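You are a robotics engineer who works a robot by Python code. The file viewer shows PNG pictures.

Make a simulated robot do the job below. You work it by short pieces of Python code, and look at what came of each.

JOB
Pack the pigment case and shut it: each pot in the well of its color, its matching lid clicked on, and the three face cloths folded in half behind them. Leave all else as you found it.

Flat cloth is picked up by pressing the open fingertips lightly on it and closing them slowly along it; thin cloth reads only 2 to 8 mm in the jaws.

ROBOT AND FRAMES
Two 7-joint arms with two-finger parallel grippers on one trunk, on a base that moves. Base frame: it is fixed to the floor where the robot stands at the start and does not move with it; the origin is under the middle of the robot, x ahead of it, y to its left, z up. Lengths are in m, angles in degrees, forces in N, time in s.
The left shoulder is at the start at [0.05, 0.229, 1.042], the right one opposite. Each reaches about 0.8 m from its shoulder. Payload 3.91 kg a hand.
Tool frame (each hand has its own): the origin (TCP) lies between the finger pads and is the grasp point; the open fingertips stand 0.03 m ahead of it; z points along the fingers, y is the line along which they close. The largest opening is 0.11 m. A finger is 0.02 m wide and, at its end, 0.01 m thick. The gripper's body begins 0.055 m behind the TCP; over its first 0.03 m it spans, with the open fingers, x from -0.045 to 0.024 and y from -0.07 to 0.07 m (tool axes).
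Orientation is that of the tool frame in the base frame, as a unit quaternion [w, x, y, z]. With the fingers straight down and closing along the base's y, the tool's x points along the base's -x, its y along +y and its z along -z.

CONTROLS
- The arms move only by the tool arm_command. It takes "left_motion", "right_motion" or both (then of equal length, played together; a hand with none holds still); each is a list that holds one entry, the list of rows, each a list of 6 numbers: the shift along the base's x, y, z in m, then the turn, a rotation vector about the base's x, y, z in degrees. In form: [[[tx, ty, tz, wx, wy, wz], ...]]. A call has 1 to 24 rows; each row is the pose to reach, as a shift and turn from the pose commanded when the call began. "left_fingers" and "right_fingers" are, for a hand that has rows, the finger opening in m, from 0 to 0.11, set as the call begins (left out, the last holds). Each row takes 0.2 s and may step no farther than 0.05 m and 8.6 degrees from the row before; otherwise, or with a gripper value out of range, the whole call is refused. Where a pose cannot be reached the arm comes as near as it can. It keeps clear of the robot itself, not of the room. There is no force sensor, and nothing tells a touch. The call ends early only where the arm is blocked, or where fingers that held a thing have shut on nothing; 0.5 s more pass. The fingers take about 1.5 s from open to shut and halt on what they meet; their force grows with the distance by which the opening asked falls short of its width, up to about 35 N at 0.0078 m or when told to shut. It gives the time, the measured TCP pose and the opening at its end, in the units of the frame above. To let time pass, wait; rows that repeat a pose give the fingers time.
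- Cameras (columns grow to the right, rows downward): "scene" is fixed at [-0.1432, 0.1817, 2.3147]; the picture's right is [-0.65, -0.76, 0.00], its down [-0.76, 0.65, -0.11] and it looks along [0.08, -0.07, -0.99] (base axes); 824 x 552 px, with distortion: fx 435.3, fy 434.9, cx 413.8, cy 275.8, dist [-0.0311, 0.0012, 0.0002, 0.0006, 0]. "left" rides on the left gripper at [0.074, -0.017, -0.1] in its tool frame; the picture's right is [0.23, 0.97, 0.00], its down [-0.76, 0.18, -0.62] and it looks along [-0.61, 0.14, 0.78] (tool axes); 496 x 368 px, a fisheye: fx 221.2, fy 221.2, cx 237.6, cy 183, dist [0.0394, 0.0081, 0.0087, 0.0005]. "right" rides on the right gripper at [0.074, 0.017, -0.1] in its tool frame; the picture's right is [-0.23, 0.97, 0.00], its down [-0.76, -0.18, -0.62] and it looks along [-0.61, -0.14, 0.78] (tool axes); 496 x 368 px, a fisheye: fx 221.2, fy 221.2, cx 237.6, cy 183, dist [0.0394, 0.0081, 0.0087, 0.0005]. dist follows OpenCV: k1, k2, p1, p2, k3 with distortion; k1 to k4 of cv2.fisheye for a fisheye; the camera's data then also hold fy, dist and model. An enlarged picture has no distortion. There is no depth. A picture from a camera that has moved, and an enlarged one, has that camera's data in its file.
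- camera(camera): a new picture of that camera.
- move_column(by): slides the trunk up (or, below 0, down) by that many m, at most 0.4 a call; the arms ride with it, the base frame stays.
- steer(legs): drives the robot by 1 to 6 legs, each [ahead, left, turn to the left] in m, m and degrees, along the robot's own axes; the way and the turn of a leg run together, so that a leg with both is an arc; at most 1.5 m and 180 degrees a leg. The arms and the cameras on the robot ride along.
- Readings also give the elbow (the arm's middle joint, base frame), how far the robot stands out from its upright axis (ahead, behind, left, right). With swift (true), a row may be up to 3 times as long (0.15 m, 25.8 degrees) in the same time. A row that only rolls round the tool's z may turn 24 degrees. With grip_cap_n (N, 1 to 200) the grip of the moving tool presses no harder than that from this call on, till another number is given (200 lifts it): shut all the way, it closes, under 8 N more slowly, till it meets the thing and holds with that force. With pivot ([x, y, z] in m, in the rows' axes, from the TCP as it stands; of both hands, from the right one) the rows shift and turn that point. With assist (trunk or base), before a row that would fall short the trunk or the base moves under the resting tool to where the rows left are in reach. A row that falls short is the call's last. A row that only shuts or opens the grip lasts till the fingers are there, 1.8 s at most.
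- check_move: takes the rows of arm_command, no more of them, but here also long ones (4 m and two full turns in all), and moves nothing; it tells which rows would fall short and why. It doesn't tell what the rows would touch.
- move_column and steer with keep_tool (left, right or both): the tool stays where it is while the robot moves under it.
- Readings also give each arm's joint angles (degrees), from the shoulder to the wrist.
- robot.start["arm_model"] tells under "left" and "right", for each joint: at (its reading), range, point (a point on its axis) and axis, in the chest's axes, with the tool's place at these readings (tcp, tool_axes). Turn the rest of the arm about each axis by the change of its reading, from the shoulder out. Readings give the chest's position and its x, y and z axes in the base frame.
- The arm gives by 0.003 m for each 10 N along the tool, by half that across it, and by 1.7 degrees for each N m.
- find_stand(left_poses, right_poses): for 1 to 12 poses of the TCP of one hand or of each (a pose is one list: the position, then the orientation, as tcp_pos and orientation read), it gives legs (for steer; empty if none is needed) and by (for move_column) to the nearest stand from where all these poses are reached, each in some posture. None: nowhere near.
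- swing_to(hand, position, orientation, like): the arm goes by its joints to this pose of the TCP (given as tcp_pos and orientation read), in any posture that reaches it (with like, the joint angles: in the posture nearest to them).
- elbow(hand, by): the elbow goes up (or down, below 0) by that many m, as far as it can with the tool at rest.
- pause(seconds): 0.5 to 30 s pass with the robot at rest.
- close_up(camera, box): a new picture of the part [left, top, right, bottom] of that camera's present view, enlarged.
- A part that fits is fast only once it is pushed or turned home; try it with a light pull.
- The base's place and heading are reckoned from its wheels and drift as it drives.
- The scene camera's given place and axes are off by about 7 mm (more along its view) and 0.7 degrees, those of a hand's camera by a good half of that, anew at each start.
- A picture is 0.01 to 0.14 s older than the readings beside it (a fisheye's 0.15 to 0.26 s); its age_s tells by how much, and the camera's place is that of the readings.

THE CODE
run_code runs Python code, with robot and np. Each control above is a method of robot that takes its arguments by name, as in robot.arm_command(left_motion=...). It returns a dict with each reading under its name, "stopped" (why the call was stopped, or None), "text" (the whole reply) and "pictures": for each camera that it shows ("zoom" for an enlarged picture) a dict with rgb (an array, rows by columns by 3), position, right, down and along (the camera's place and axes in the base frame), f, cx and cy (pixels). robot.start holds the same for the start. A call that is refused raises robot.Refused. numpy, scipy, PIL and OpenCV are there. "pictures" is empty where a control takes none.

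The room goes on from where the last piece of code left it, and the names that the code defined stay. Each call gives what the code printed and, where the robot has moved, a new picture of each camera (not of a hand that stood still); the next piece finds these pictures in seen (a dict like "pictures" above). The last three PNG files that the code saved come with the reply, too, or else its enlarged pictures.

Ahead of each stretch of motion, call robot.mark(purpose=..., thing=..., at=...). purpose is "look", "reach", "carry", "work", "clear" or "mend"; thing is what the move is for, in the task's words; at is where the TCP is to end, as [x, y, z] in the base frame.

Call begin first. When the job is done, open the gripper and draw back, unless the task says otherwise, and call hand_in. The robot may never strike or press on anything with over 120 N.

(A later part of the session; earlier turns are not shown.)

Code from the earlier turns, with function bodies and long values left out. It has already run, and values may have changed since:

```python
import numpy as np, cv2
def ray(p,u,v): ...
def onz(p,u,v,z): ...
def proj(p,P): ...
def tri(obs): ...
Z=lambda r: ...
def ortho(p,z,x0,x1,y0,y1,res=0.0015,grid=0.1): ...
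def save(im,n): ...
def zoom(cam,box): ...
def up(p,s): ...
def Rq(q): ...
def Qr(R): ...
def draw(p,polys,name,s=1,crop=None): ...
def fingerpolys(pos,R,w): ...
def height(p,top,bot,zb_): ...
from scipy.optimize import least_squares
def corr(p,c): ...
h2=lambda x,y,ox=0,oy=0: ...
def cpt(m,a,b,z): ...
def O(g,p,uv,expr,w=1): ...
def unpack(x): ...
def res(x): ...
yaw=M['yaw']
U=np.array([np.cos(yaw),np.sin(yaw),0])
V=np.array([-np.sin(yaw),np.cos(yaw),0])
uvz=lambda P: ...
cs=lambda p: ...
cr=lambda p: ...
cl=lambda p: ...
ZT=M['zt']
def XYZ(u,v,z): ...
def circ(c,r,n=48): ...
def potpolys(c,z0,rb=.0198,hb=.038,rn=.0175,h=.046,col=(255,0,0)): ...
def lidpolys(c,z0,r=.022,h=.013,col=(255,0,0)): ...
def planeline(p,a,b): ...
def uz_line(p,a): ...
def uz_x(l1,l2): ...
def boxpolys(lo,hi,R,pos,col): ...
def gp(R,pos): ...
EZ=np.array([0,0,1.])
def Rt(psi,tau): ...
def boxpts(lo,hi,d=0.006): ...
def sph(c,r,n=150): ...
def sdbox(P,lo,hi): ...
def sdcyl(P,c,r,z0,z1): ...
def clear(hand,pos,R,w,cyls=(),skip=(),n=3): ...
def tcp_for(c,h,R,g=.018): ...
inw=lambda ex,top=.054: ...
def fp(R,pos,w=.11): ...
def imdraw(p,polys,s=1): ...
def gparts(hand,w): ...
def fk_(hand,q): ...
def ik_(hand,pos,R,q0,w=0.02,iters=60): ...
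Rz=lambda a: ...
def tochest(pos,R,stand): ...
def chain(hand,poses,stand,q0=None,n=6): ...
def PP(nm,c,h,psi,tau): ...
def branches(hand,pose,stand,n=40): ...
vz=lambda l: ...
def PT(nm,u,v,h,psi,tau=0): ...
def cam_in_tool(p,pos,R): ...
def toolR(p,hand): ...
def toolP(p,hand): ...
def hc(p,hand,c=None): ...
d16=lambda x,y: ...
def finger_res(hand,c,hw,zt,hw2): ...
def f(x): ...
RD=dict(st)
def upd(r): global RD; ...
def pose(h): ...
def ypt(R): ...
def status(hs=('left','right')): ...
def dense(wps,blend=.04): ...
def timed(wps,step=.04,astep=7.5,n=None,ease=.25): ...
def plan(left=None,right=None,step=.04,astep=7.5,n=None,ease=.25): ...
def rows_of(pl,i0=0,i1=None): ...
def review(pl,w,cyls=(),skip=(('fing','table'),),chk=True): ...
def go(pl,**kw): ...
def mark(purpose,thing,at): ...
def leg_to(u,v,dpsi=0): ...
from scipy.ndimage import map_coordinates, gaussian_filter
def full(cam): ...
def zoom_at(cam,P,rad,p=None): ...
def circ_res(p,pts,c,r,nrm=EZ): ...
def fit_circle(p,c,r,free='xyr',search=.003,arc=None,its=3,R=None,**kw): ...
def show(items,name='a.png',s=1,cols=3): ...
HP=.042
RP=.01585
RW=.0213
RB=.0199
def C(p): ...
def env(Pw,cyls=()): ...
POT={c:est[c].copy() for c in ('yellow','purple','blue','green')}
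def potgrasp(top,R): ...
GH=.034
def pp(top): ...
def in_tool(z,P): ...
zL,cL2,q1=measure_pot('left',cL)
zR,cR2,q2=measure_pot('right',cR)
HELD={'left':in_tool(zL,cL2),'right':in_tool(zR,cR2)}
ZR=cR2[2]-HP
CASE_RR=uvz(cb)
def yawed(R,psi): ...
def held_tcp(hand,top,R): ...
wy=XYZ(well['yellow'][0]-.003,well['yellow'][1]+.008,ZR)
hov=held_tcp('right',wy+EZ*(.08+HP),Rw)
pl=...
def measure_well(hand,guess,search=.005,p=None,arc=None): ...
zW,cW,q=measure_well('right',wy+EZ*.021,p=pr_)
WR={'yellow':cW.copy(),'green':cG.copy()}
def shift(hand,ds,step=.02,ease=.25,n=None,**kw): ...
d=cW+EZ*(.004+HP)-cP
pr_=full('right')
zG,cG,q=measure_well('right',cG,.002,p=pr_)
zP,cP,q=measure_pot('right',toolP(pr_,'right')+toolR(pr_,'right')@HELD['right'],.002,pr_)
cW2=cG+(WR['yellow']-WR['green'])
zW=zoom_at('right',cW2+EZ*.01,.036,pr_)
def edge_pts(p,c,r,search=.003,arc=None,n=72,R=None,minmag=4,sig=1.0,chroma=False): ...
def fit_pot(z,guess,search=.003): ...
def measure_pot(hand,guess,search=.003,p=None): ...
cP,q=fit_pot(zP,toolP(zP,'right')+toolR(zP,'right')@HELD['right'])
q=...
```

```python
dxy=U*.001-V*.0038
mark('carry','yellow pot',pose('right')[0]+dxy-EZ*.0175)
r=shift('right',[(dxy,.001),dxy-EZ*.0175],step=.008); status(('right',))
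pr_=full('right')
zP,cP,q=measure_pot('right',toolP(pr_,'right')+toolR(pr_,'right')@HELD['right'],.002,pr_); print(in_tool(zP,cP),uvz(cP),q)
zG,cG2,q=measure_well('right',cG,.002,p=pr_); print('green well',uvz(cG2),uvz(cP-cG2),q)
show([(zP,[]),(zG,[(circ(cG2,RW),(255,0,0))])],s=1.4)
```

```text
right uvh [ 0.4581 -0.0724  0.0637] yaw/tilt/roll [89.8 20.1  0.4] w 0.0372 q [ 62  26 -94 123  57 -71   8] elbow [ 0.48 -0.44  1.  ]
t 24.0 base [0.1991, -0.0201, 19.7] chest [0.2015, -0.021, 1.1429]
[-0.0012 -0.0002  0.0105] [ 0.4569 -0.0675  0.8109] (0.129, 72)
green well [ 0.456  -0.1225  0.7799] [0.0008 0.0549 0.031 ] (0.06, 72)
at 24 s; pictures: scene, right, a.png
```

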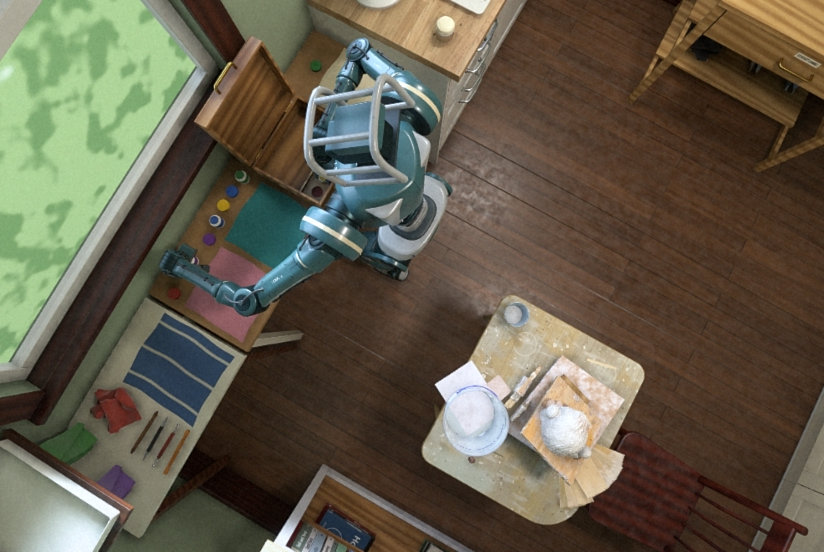

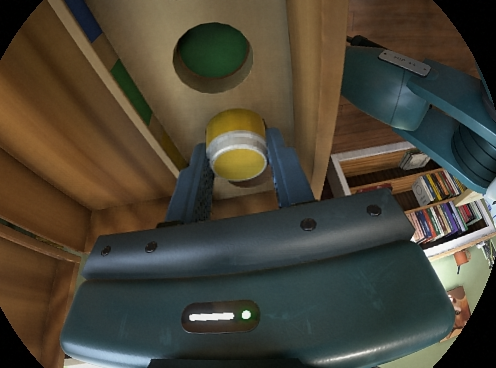

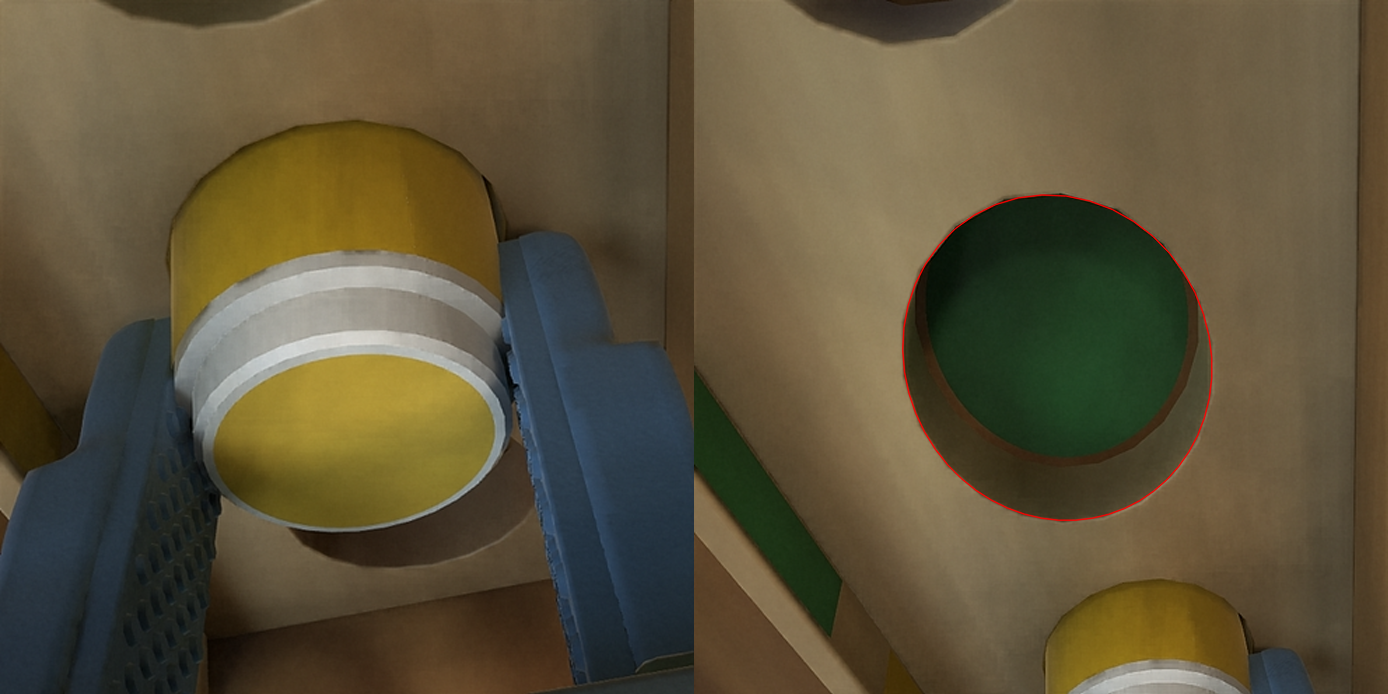

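```python
for d in (.012,.013,.014,.015,.016):
    pts=np.array([[(x-694+.5)/1.4-.5,(y+.5)/1.4-.5] for x,y in [(917,300),(930,370),(965,425),(1010,455),(1065,466),(1120,452),(1165,415),(1190,370),(1198,320)]])
    e=circ_res(zG,pts,cG2-EZ*d,0); print(d,np.round(e*1e3,1))
zf_=zoom('right',[185,115,305,185]); save(up(zf_,2)['rgb'],'a.png')
print(RD['right_tcp_pos'],toolP(pr_,'right'))
```

```text
0.012 [20.3 20.1 20.  19.6 19.3 19.3 19.7 20.4 20.9]
0.013 [20.4 20.4 20.5 20.2 19.9 19.8 20.1 20.6 21. ]
0.014 [20.5 20.6 21.  20.8 20.5 20.4 20.5 20.9 21.1]
0.015 [20.5 20.9 21.4 21.3 21.2 20.9 20.9 21.2 21.2]
0.016 [20.6 21.2 21.9 21.9 21.8 21.5 21.4 21.4 21.3]
[0.455, 0.0899, 0.8201] [0.4536 0.0895 0.8203]
at 24 s; pictures: a.png
```

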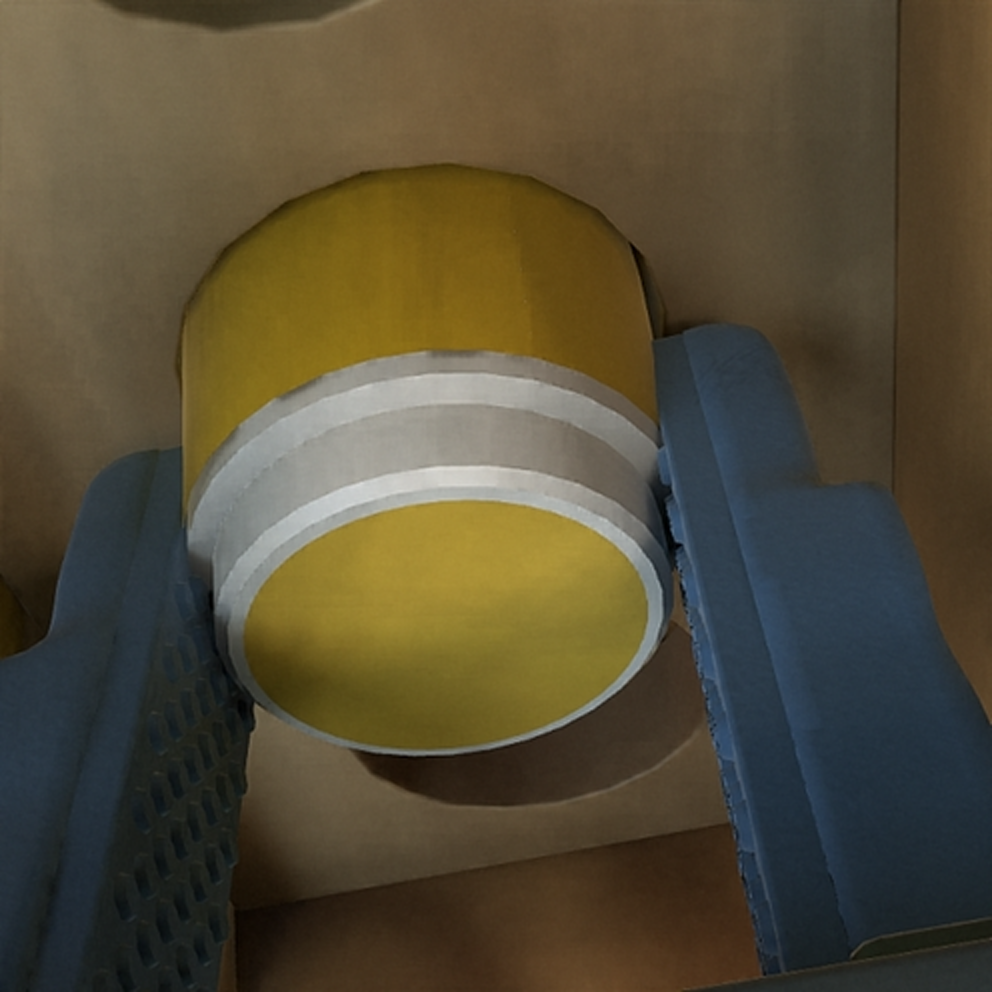

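```python
def chest():
    return np.array(RD['chest position']),np.array(RD['chest axes']).T
def arm_track(h,Pp,Q,w=0.004):
    c,A=chest(); q=np.array(RD[h+'_joint angles'],float); out=[]
    for p,R in zip(Pp,Q.as_matrix()):
        q,e,mg,el=ik_(h,A.T@(p-c),A.T@R,q,w=w,iters=14)
        pts=fk_(h,q)[2]@A.T+c; E,W=pts[3],pts[5]
        S=np.array([E+(W-E)*t for t in np.linspace(0,1,9)]); rad=np.array([.06,.05,.045,.042,.04,.04,.04,.045,.055])
        D=env(S); k=min(D,key=lambda k:(D[k]-rad).min())
        out.append((round(float((D[k]-rad).min()),3),k,round(mg),round(e,4),uvz(E).round(2).tolist()))
    return out,q
def review(pl,w,cyls=(),skip=(('fing','table'),),chk=True):
    for h,((p0,R0),Pp,Q) in pl.items():
        ww=w[h] if isinstance(w,dict) else w
        c=[(clear(h,p,R,ww,cyls,skip,1)[0],i) for i,(p,R) in enumerate(zip(Pp,Q.as_matrix()))]
        t,q=arm_track(h,Pp,Q)
        print(h,len(Pp),'rows; hand',sorted(c)[:2],'| arm',min(t),'min joint margin',min(x[2] for x in t),'max err',max(x[3] for x in t),'q end',np.round(q).astype(int))
    if chk: print(robot.check_move(**rows_of(pl,0,24))['text'])
OFF=np.array([-.0036,.0073,ZR-ZT])
Rr=Rt(96,53); hr=np.array([Rr[0,2],Rr[1,2],0]); hr/=np.linalg.norm(hr)
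tipR=POT['red']-EZ*(HP-.021)+hr*.002+U*.003; gRed=tipR-Rr[:,2]*.03
glid=[((.7193,-.4316),.0215,0,ZR-ZT+.012)]
print('grasp',clear('right',gRed,Rr,.048,glid,n=6))
preRed=gRed-Rr[:,2]*.05
p0,R0=pose('right')
plR=plan(right=[(p0+EZ*.06,R0,.02),(XYZ(.53,-.27,ZR+.14),Rt(85,25),.08),(XYZ(.69,-.345,ZR+.115),Rt(90,45),.05),(preRed,Rr)])
review(plR,.047,glid)
```

```text
grasp [(0.0033, 'fing', 'rear'), (0.0037, 'fing', 'rside'), (0.0055, 'cam', 'cyl0'), (0.008, 'fing', 'floor'), (0.0085, 'body', 'lid'), (0.0088, 'fing', 'lid')]
right 17 rows; hand [((0.0028, 'fing', 'front'), 0), ((0.0042, 'fing', 'front'), 1)] | arm (0.009, 'wall', 33, np.float64(0.0), [0.46, -0.48, 1.02]) min joint margin 11 max err 0.0 q end [ 60  34 -65  45 121 -82 -99]
every row is in reach
at 24 s; pictures: scene
```

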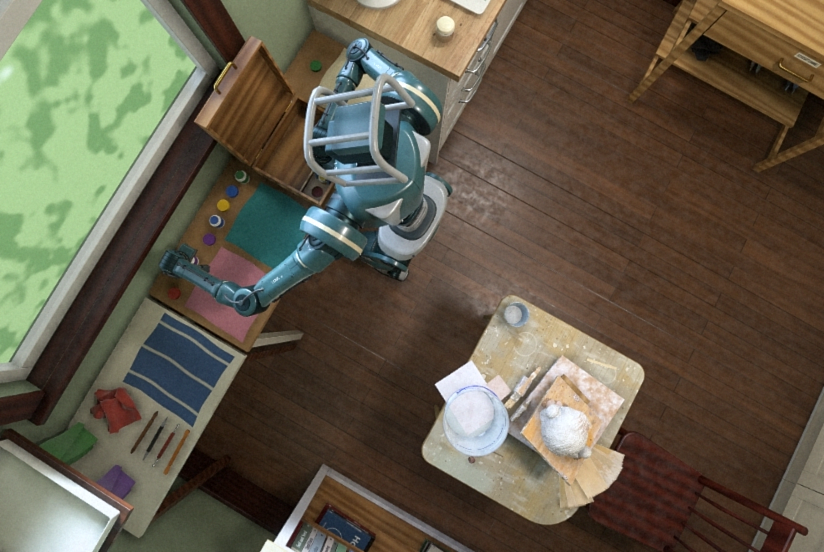

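```python
def rel(hand,rows,**kw): return upd(robot.arm_command(**{hand+'_motion':[[list(map(float,np.r_[r_,np.zeros(6-len(r_))])) for r_ in rows]]},**kw))
def fingers(hand,w,**kw): return rel(hand,[np.zeros(3)],**{hand+'_fingers':w},**kw)
r=rel('right',[-EZ*.002])
mark('clear','yellow pot',pose('right')[0]+EZ*.06)
r=fingers('right',.046); print(RD['right_width'])
Rr=Rt(95,53); Rr0=Rt(91,53); gRed=tipR-Rr[:,2]*.03; preRed=gRed-Rr0[:,2]*.05
p0,R0=pose('right')
plR=plan(right=[(p0+EZ*.06+U*.0005,R0,.02),(XYZ(.53,-.27,ZR+.14),Rt(85,25),.08),(XYZ(.69,-.345,ZR+.115),Rt(88,45),.05),(preRed,Rr0)])
mark('reach','red pot',preRed)
r=go(plR); status(('right',))
pr_=full('right')
zRed=zoom_at('right',POT['red']-EZ*.01,.055,pr_)
show([(zRed,pp(POT['red']))],s=2)
```

```text
0.046
right uvh [ 0.7359 -0.31    0.0746] yaw/tilt/roll [90.9 53.2  0. ] w 0.0462 q [ 60  39 -70  53 126 -74 -95] elbow [ 0.45 -0.5   1.02]
t 28.9 base [0.1991, -0.0201, 19.7] chest [0.2014, -0.0209, 1.1426]
at 29 s; pictures: scene, right, a.png
```

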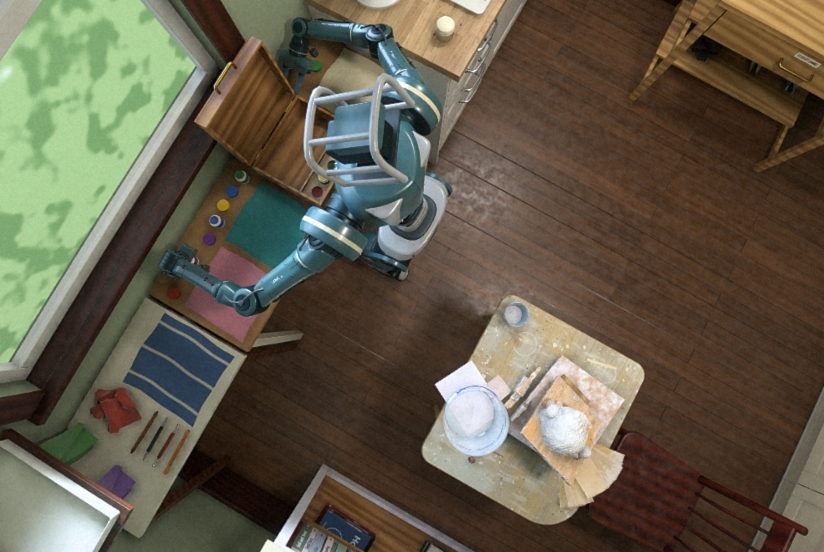

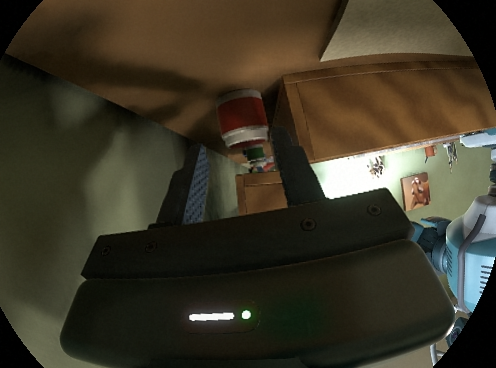

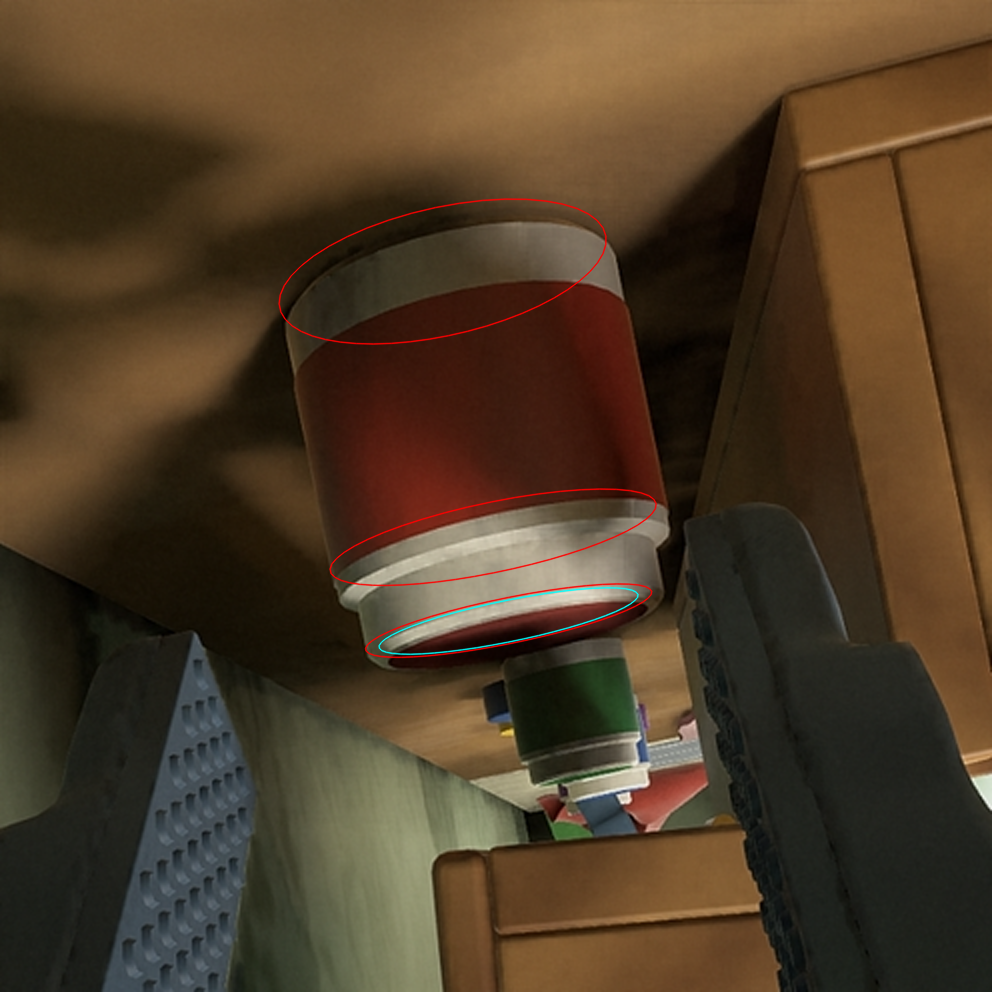

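```python
cR,q=fit_pot(zRed,POT['red']+EZ*.002-U*.0008,.002); print(uvz(cR),uvz(cR-POT['red']),q)
# size check by the body's silhouette
def sil_center(z,lp,rp,r):
    o,a=ray(C(z),*lp); _,b=ray(C(z),*rp); a=a[:2]/np.linalg.norm(a[:2]); b=b[:2]/np.linalg.norm(b[:2])
    half=np.arccos(a@b)/2; m=(a+b)/np.linalg.norm(a+b); return o[:2]+m*r/np.sin(half)
sc=sil_center(zRed,h2(312,465),h2(648,400),.02); print('silhouette',uvz(sc))
zt_=cR[2]-HP
print('corner',uvz(onz(C(zRed),*h2(782,96),zt_)))
for nm,uv in (('lid rear bottom',(436,856)),('case top corner',(945,775))):
    o,d=ray(C(zRed),*h2(*uv)); X=o+d*(CASE_RR[1]-o@V)/(d@V); print(nm,uvz(X)-[0,0,zt_])
show([(zRed,pp(cR))],s=2)
```

```text
[ 0.7302 -0.2429  0.8057] [-0.0003  0.0056  0.0011] (0.271, 57)
silhouette [ 0.7295 -0.2523  0.    ]
corner [ 0.6925 -0.2765  0.7637]
lid rear bottom [ 0.7406 -0.2776  0.0674]
case top corner [ 0.6892 -0.2776  0.0691]
at 29 s; pictures: a.png
```

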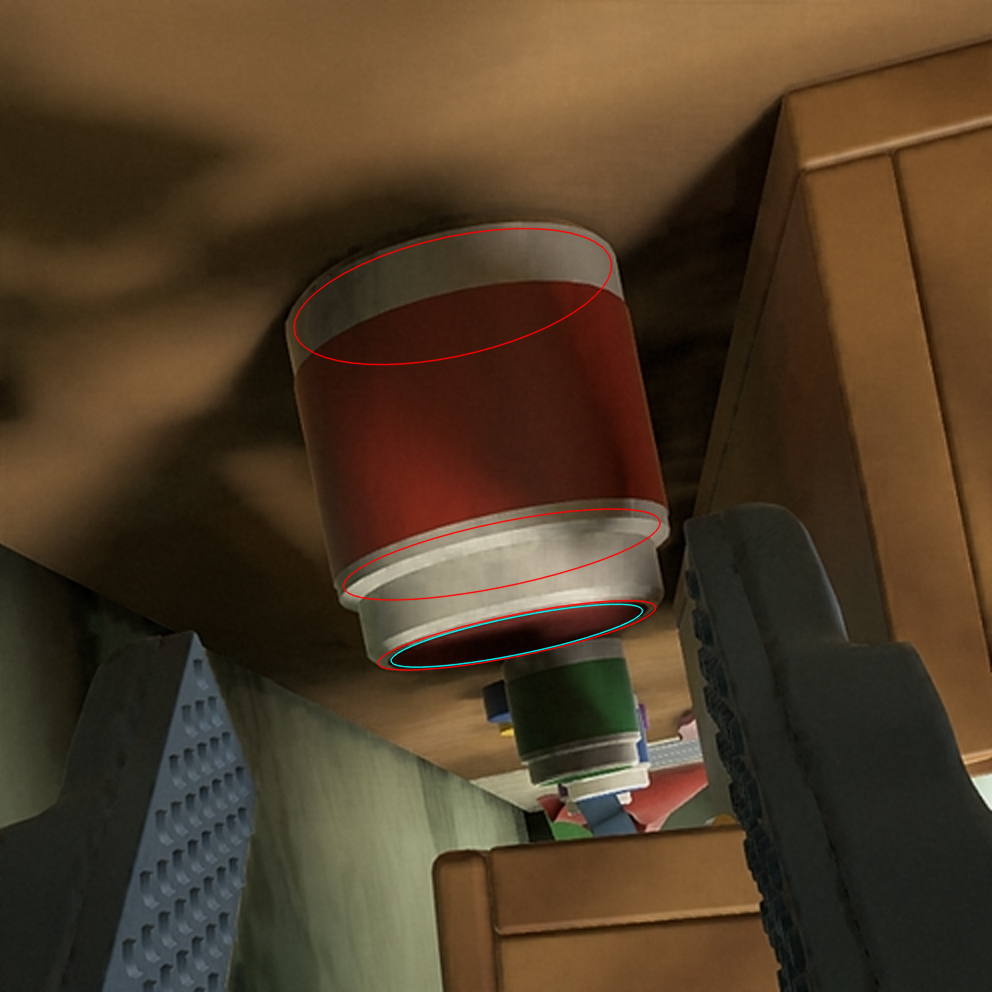

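```python
POT['red']=XYZ(.7295,-.2515,ZR+.002+HP); OFF=np.array([-.0046,.005,ZR+.002-ZT])
hr=np.array([Rr[0,2],Rr[1,2],0]); hr/=np.linalg.norm(hr)
tipR=POT['red']-EZ*(HP-.021)+hr*.002+U*.002; gRed=tipR-Rr[:,2]*.03
print(clear('right',gRed,Rr,.0462,glid,n=6))
pl=plan(right=[(gRed-Rr[:,2]*.028-EZ*.003,Rr,.01),(gRed,Rr)],step=.014); review(pl,.0462,glid,chk=False)
mark('reach','red pot',gRed)
r=go(pl); status(('right',))
pr_=full('right'); zRed=zoom_at('right',POT['red']-EZ*.015,.05,pr_)
show([(zRed,pp(POT['red']))],s=2)
```

```text
[(0.003, 'fing', 'rear'), (0.0032, 'fing', 'rside'), (0.0057, 'cam', 'cyl0'), (0.0078, 'fing', 'floor'), (0.009, 'fing', 'lid'), (0.0092, 'body', 'lid')]
right 5 rows; hand [((0.003, 'fing', 'rear'), 4), ((0.0033, 'fing', 'rear'), 3)] | arm (0.016, 'wall', 38, np.float64(0.0), [0.46, -0.48, 1.01]) min joint margin 38 max err 0.0 q end [ 56  32 -64  48 120 -76 -97]
right uvh [ 0.7329 -0.2733  0.0473] yaw/tilt/roll [94.9 53.3 -0. ] w 0.0462 q [ 58  33 -70  48 124 -74 -98] elbow [ 0.46 -0.47  1.01]
t 30.2 base [0.1991, -0.0201, 19.7] chest [0.2015, -0.0209, 1.1426]
at 30 s; pictures: scene, right, a.png
```

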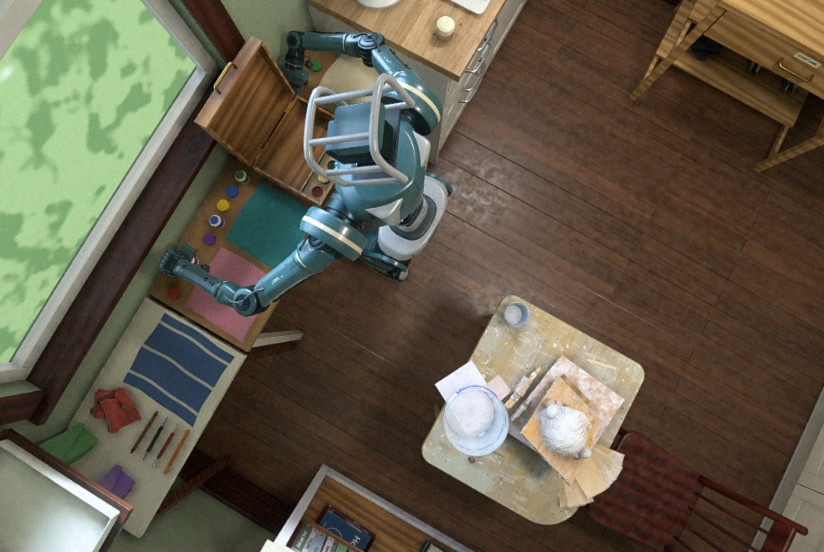

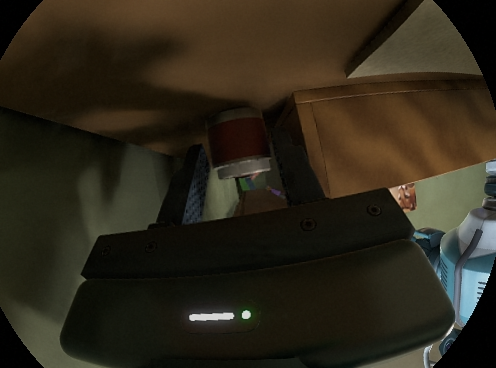

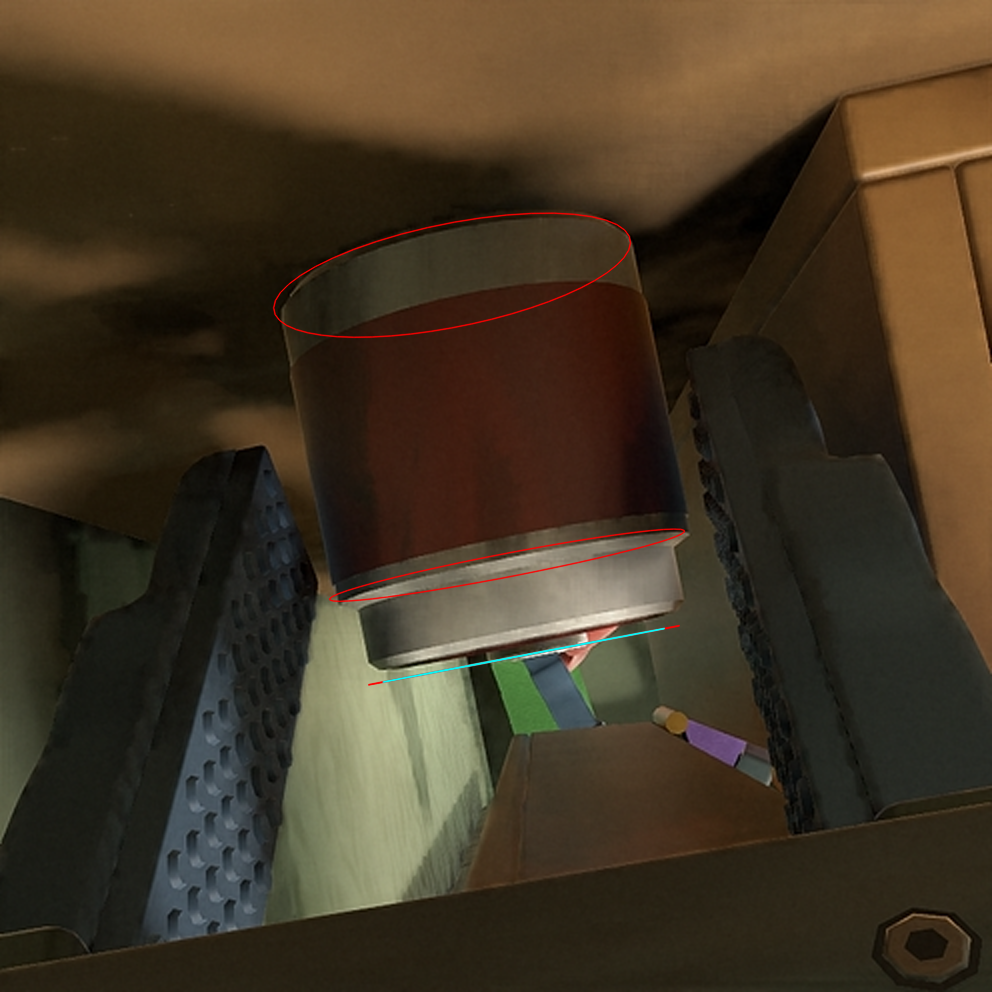

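```python
HP=.040
def pp(top): return potpolys(top,top[2]-HP,rb=.02,hb=.031,h=HP)+[(circ(top,RP),(0,255,255))]
POT['red']=XYZ(.7295,-.2515,ZR+.002+HP)
r=fingers('right',0,grip_cap_n=15); print(RD['right_width'])
p0,R0=pose('right')
potb=POT['red']-EZ*HP+U*.002; loc=R0.T@(potb-p0)
def at_pot(b,psi): R=yawed(R0,psi); return (b-R@loc,R)
endb=XYZ(.742,-.333,potb[2])
pl=plan(right=[at_pot(potb+EZ*.004+U*.001-V*.006,94)+(.003,),at_pot(potb+EZ*.006+U*.004-V*.038,88)+(.015,),at_pot(endb+EZ*.006+V*.004,56)+(.004,),at_pot(endb+EZ*.0003,52)],step=.02,astep=6)
review(pl,.04,glid)
print([x[:2]+x[4:] for x in arm_track('right',*pl['right'][1:])[0]])
zRed=zoom_at('right',POT['red']-EZ*.015,.05); show([(zRed,[])],s=1.4)
```

```text
0.0374
right 11 rows; hand [((0.0059, 'fing', 'rear'), 0), ((0.0066, 'fing', 'rear'), 1)] | arm (0.005, 'cab', 49, np.float64(0.0), [0.38, -0.55, 1.0]) min joint margin 41 max err 0.0 q end [ 40  55 -58  82 109 -35 -58]
every row is in reach
[(0.019, 'wall', [0.46, -0.48, 1.01]), (0.023, 'wall', [0.45, -0.48, 1.0]), (0.031, 'wall', [0.45, -0.49, 1.0]), (0.024, 'cab', [0.43, -0.51, 1.0]), (0.015, 'cab', [0.42, -0.52, 1.0]), (0.009, 'cab', [0.4, -0.53, 1.0]), (0.006, 'cab', [0.39, -0.54, 1.0]), (0.005, 'cab', [0.38, -0.55, 1.0]), (0.007, 'cab', [0.37, -0.56, 1.0]), (0.006, 'cab', [0.36, -0.56, 1.0]), (0.005, 'cab', [0.36, -0.56, 1.0])]
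at 31 s; pictures: scene, right, a.png
```

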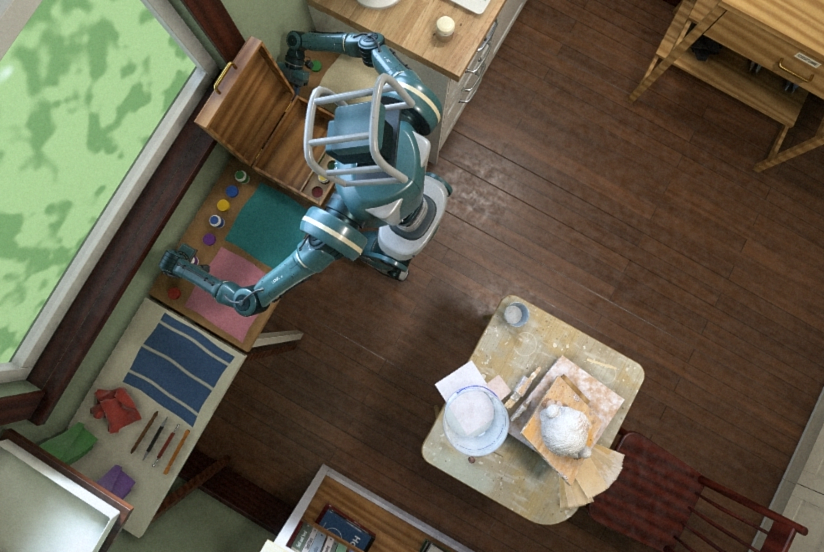

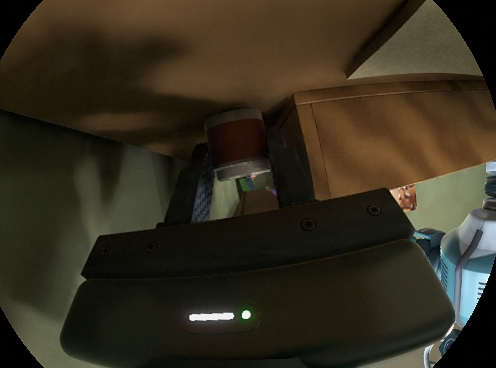

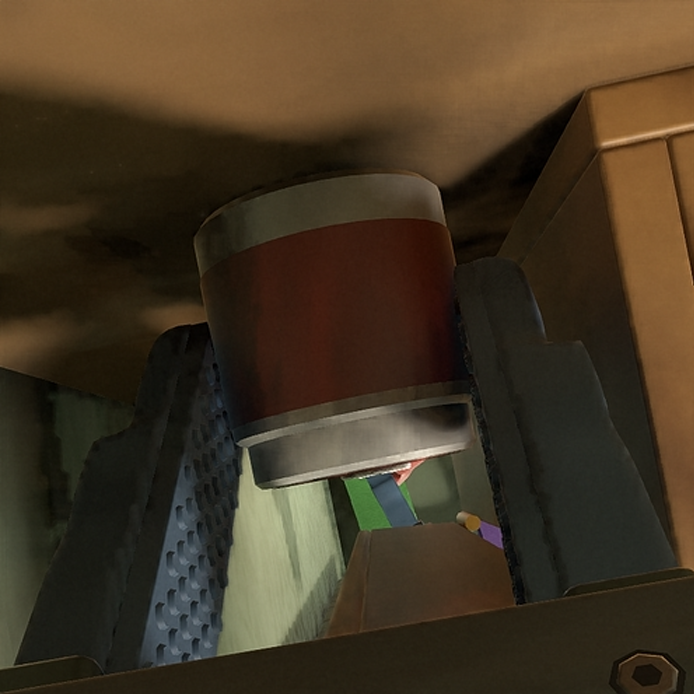

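```python
def arm_detail(h,pl):
    c,A=chest(); q=np.array(RD[h+'_joint angles'],float); out=[]
    for p,R in zip(pl[h][1],pl[h][2].as_matrix()):
        q,e,mg,el=ik_(h,A.T@(p-c),A.T@R,q,w=.004,iters=14)
    pts=fk_(h,q)[2]@A.T+c; E,W=pts[3],pts[5]
    S=np.array([E+(W-E)*t for t in np.linspace(0,1,9)]); return np.round(env(S)['cab'],3),uvz(E),uvz(W)
for vend,psi in ((-.305,90),(-.308,80),(-.312,72)):
    endb=XYZ(.736,vend,potb[2])
    pl=plan(right=[at_pot(potb+EZ*.004+U*.001-V*.006,94)+(.003,),at_pot(potb+EZ*.006+U*.003-V*.036,90)+(.015,),at_pot(endb+EZ*.005+V*.003,psi+1)+(.004,),at_pot(endb+EZ*.0003,psi)],step=.02,astep=6)
    review(pl,.04,glid,chk=False); print(arm_detail('right',pl))
    for tau in (20,24):
        R=Rt(psi,tau); print('  regrasp',tau,clear('right',endb+EZ*GH-R[:,2]*.018,R,.05,glid))
zc_=zoom('scene',[270,0,430,110])
```

```text
right 4 rows; hand [((0.0053, 'cam', 'cyl0'), 3), ((0.0063, 'fing', 'rear'), 0)] | arm (0.02, 'wall', 40, np.float64(0.0), [0.46, -0.48, 1.01]) min joint margin 39 max err 0.0 q end [ 55  37 -63  47 122 -76 -99]
(array([0.097, 0.091, 0.086, 0.082, 0.079, 0.078, 0.078, 0.079, 0.081]), array([ 0.4471, -0.4912,  1.0028]), array([ 0.7353, -0.4792,  0.9177]))
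  regrasp 20 [(0.0078, 'body', 'lid'), (0.0146, 'fing', 'rear'), (0.0146, 'fing', 'rside')]
  regrasp 24 [(0.0137, 'body', 'lid'), (0.0142, 'fing', 'rear'), (0.0142, 'fing', 'rside')]
right 5 rows; hand [((0.0062, 'fing', 'rear'), 0), ((0.0085, 'cam', 'cyl0'), 4)] | arm (0.015, 'cab', 43, np.float64(0.0), [0.42, -0.52, 1.0]) min joint margin 41 max err 0.0 q end [ 50  43 -60  59 121 -65 -89]
(array([0.075, 0.07 , 0.067, 0.065, 0.065, 0.067, 0.071, 0.076, 0.081]), array([ 0.4178, -0.519 ,  0.9975]), array([ 0.7051, -0.4795,  0.9177]))
  regrasp 20 [(0.005, 'body', 'lid'), (0.0146, 'fing', 'rear'), (0.0146, 'fing', 'rside')]
  regrasp 24 [(0.0108, 'body', 'lid'), (0.0144, 'fing', 'rear'), (0.0144, 'fing', 'rside')]
right 7 rows; hand [((0.0061, 'fing', 'rear'), 0), ((0.0087, 'fing', 'rear'), 1)] | arm (0.005, 'cab', 45, np.float64(0.0), [0.4, -0.53, 0.99]) min joint margin 41 max err 0.0 q end [ 46  47 -58  68 119 -56 -81]
(array([0.065, 0.06 , 0.057, 0.056, 0.058, 0.062, 0.068, 0.075, 0.083]), array([ 0.3965, -0.5349,  0.9943]), array([ 0.6815, -0.4775,  0.9176]))
  regrasp 20 [(0.0048, 'body', 'lid'), (0.017, 'fing', 'rear'), (0.017, 'fing', 'rside')]
  regrasp 24 [(0.0104, 'body', 'lid'), (0.0169, 'fing', 'rear'), (0.0169, 'fing', 'rside')]
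at 31 s; pictures: 114_zoom.png
```

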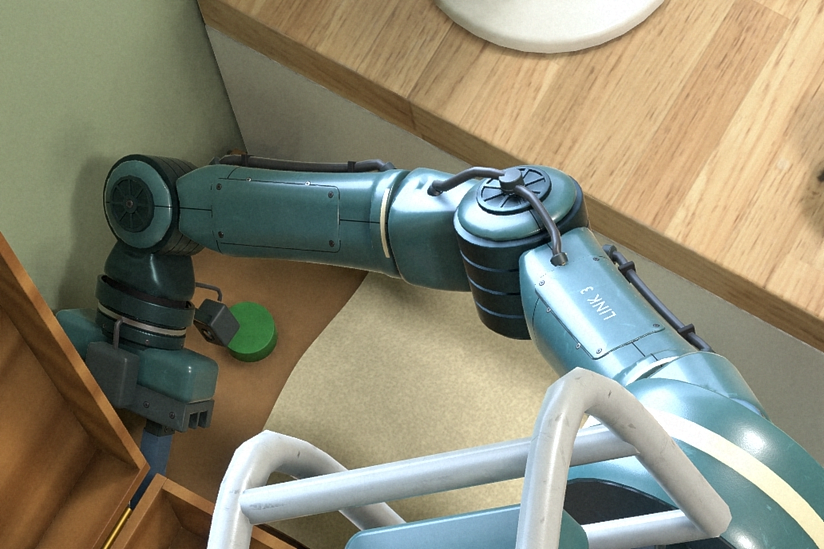

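```python
endb=XYZ(.736,-.312,potb[2])
pl=plan(right=[at_pot(potb+EZ*.004+U*.001-V*.006,94)+(.003,),at_pot(potb+EZ*.006+U*.003-V*.036,90)+(.015,),at_pot(endb+EZ*.005+V*.003,87)+(.004,),at_pot(endb+EZ*.0003,86)],step=.012,astep=6)
mark('carry','red pot',pl['right'][1][-1])
r=go(pl); status(('right',))
zRed=zoom_at('right',endb+EZ*.025,.05); show([(zRed,pp(endb+EZ*HP))],s=2)
```

```text
right uvh [ 0.734  -0.3335  0.0478] yaw/tilt/roll [85.9 53.2  0. ] w 0.0374 q [ 56  40 -68  51 127 -70 -97] elbow [ 0.44 -0.51  1.01]
t 33.3 base [0.1991, -0.0201, 19.7] chest [0.2015, -0.021, 1.1427]
at 33 s; pictures: scene, right, a.png
```

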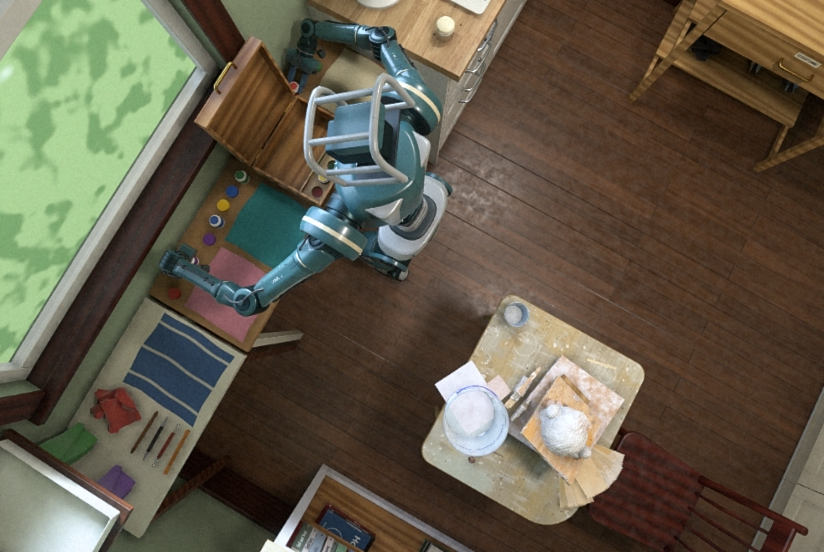

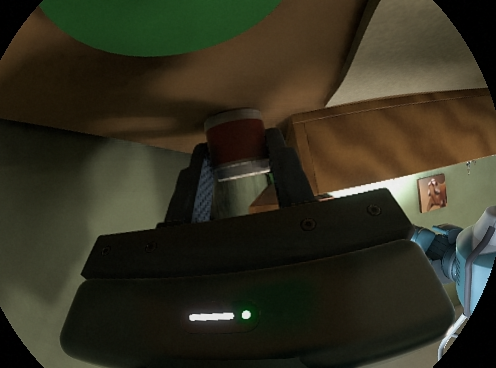

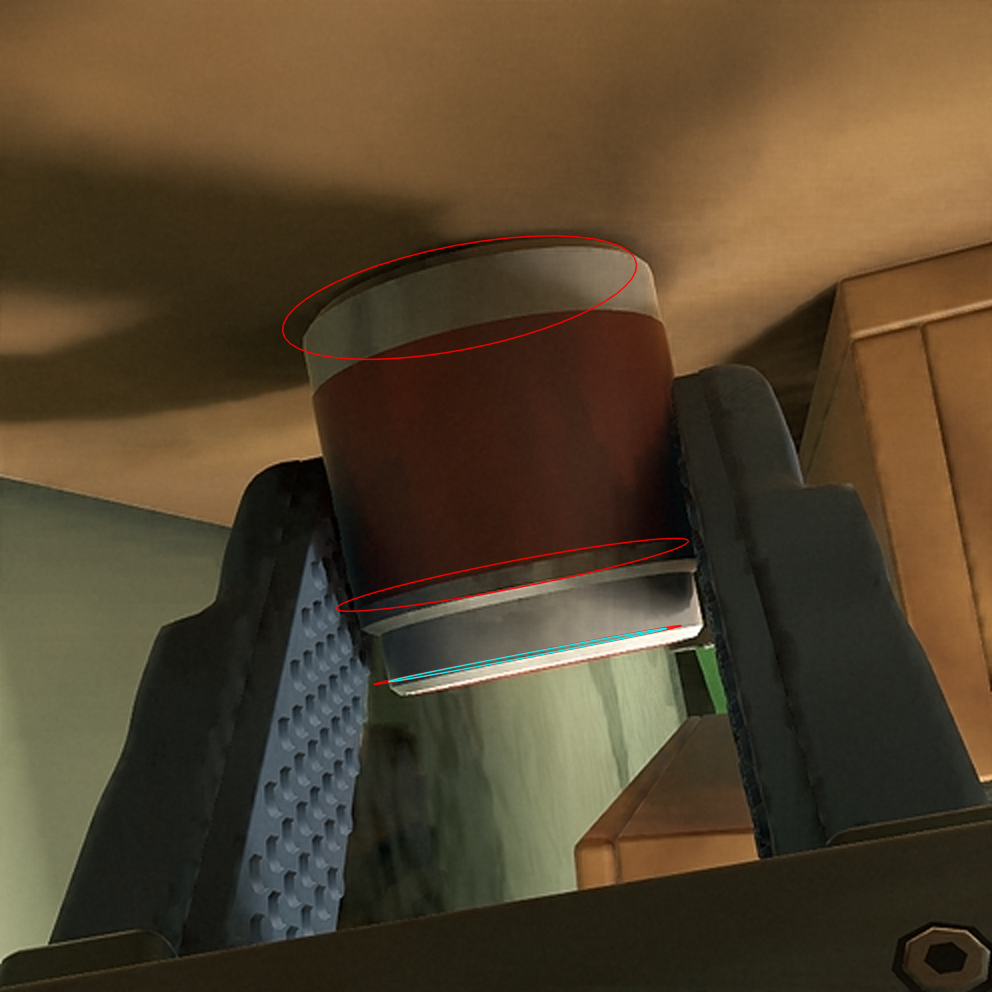

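```python
GH=.0325
r=fingers('right',.052)
POT['red']=XYZ(.7342,-.312,endb[2]+HP-.0005)
Rn=Rt(86,22); g=potgrasp(POT['red'],Rn)
pl=plan(right=[(g,Rn)],astep=7.5); review(pl,.052,glid,chk=False)
mark('reach','red pot',g)
r=go(pl); status(('right',))
zR,cR,q=measure_pot('right',POT['red']); print(uvz(cR),uvz(cR-POT['red']),in_tool(zR,cR),q); show([(zR,pp(cR))],s=1.4)
```

```text
right 6 rows; hand [((0.013, 'cam', 'cyl0'), 0), ((0.0154, 'body', 'lid'), 5)] | arm (0.026, 'cab', 40, np.float64(0.0), [0.44, -0.51, 1.01]) min joint margin 40 max err 0.0 q end [ 68  41 -81  69  96 -68 -64]
right uvh [ 0.7341 -0.319   0.057 ] yaw/tilt/roll [86.2 21.9 -0. ] w 0.0524 q [ 71  41 -86  68 100 -66 -65] elbow [ 0.46 -0.51  1.06]
t 35.5 base [0.1991, -0.0201, 19.7] chest [0.2014, -0.021, 1.142]
[ 0.7329 -0.3077  0.803 ] [-0.0013  0.0043 -0.0011] [-0.0066  0.0005  0.014 ] (0.061, 72)
at 35 s; pictures: scene, right, a.png
```

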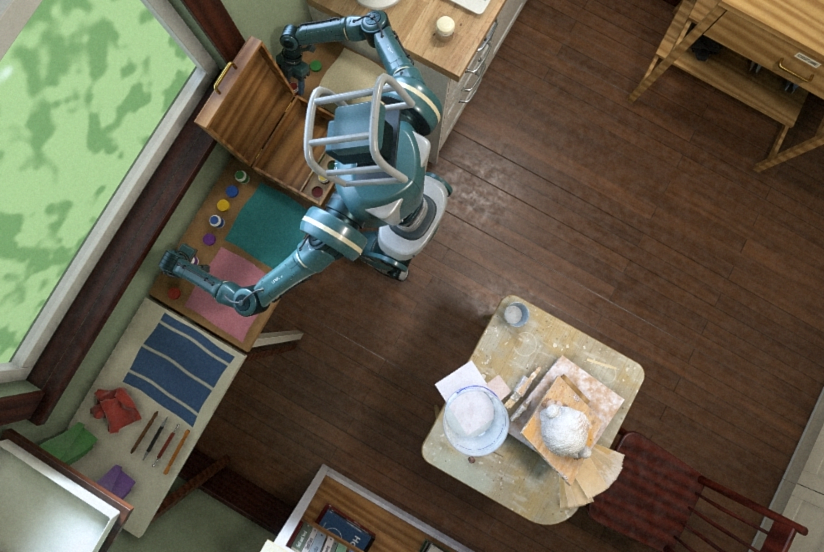

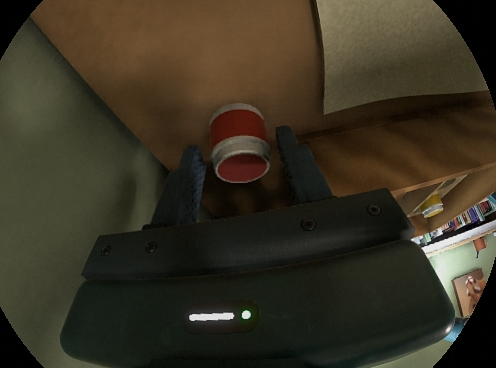

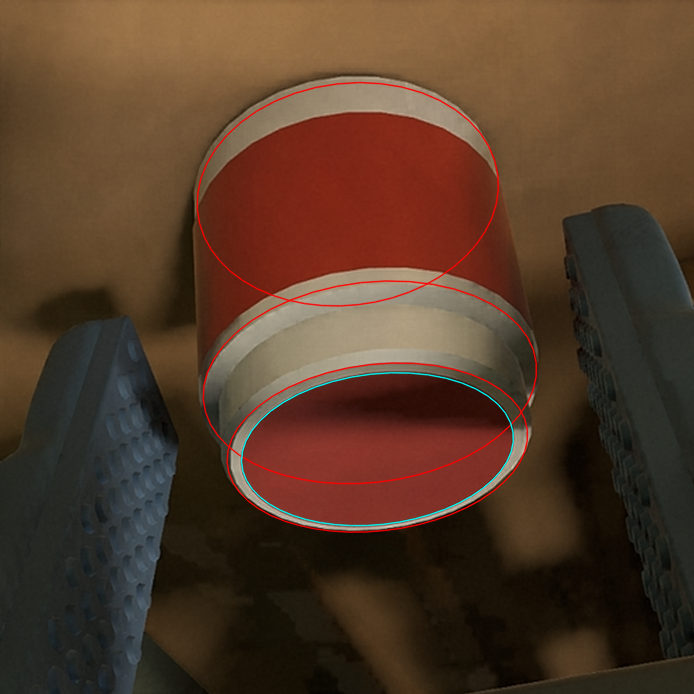

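```python
def cam_arc(z,c,half=65):
    d=C(z)['position']-c; a=np.degrees(np.arctan2(d[1],d[0])-yaw); return (a-half,a+half)
def fit_pot(z,guess,search=.003,lab=None):
    c,_,pts,q=fit_circle(z,guess,RP,free='xy',search=search,chroma=True,minmag=1.5)
    c,_,pts,q=fit_circle(z,c,RP,free='xyz',search=.0015,chroma=True,minmag=1.5)
    for i in range(2):
        pts=edge_pts(z,c,RP,.0006,minmag=1,n=120)
        s=least_squares(lambda x:circ_res(z,pts,x,RP)*1e3,c,loss='cauchy',f_scale=.1,x_scale=.001); c=s.x
    return c,(round(float(np.median(np.abs(s.fun))),3),len(pts))
cR,q=fit_pot(zR,cR); print(uvz(cR),in_tool(zR,cR),q)
for z_,c_ in ((zP,cP),(zL,cL2)):
    c,q=fit_pot(z_,c_); print(in_tool(z_,c),q)
print('sil',uvz(sil_center(zR,(194/1.4,270/1.4),(521/1.4,270/1.4),.02)))
show([(zR,pp(cR))],s=1.4)
```

```text
[ 0.7327 -0.3088  0.8037] [-0.0059  0.0007  0.0129] (0.073, 119)
[-0.0008 -0.0001  0.0098] (0.141, 120)
[-0.0022  0.0005  0.0111] (0.073, 120)
sil [ 0.7324 -0.3106  0.    ]
at 35 s; pictures: a.png
```

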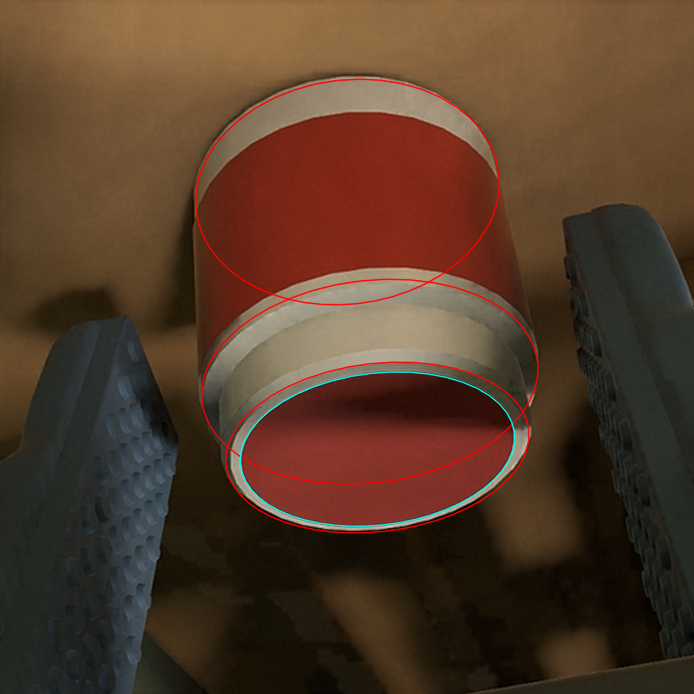

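```python
r=fingers('right',0); print(RD['right_width'])
zR,cR,q=measure_pot('right',cR,.002); HELD['right']=in_tool(zR,cR); print(HELD['right'],q)
Rg=toolR(zR,'right'); Rw=yawed(Rg,90)
WR['yellow']=XYZ(.456,-.066,.782); WR['red']=WR['yellow']+V*.0566
p0=pose('right')[0]
hov=held_tcp('right',WR['red']+EZ*(.045+HP),Rw)
pl=plan(right=[(p0+EZ*.03-V*.015-U*.005,Rg,.02),(XYZ(.66,-.34,hov[2]+.03),yawed(Rg,86),.05),(hov+EZ*.03-V*.14+U*.05,Rw,.06),(hov+EZ*.022-V*.01,Rw,.02),(hov,Rw)],step=.04)
review(pl,.04,glid)
```

```text
0.037
[-0.0057 -0.0001  0.0119] (0.133, 120)
right 18 rows; hand [((0.0168, 'fing', 'front'), 17), ((0.0178, 'body', 'lid'), 0)] | arm (0.035, 'wall', 48, np.float64(0.0), [0.46, -0.51, 1.06]) min joint margin 15 max err 0.0 q end [ 71  15 -92 121  64 -72  16]
every row is in reach
at 37 s; pictures: scene, right, 126_zoom.png
```

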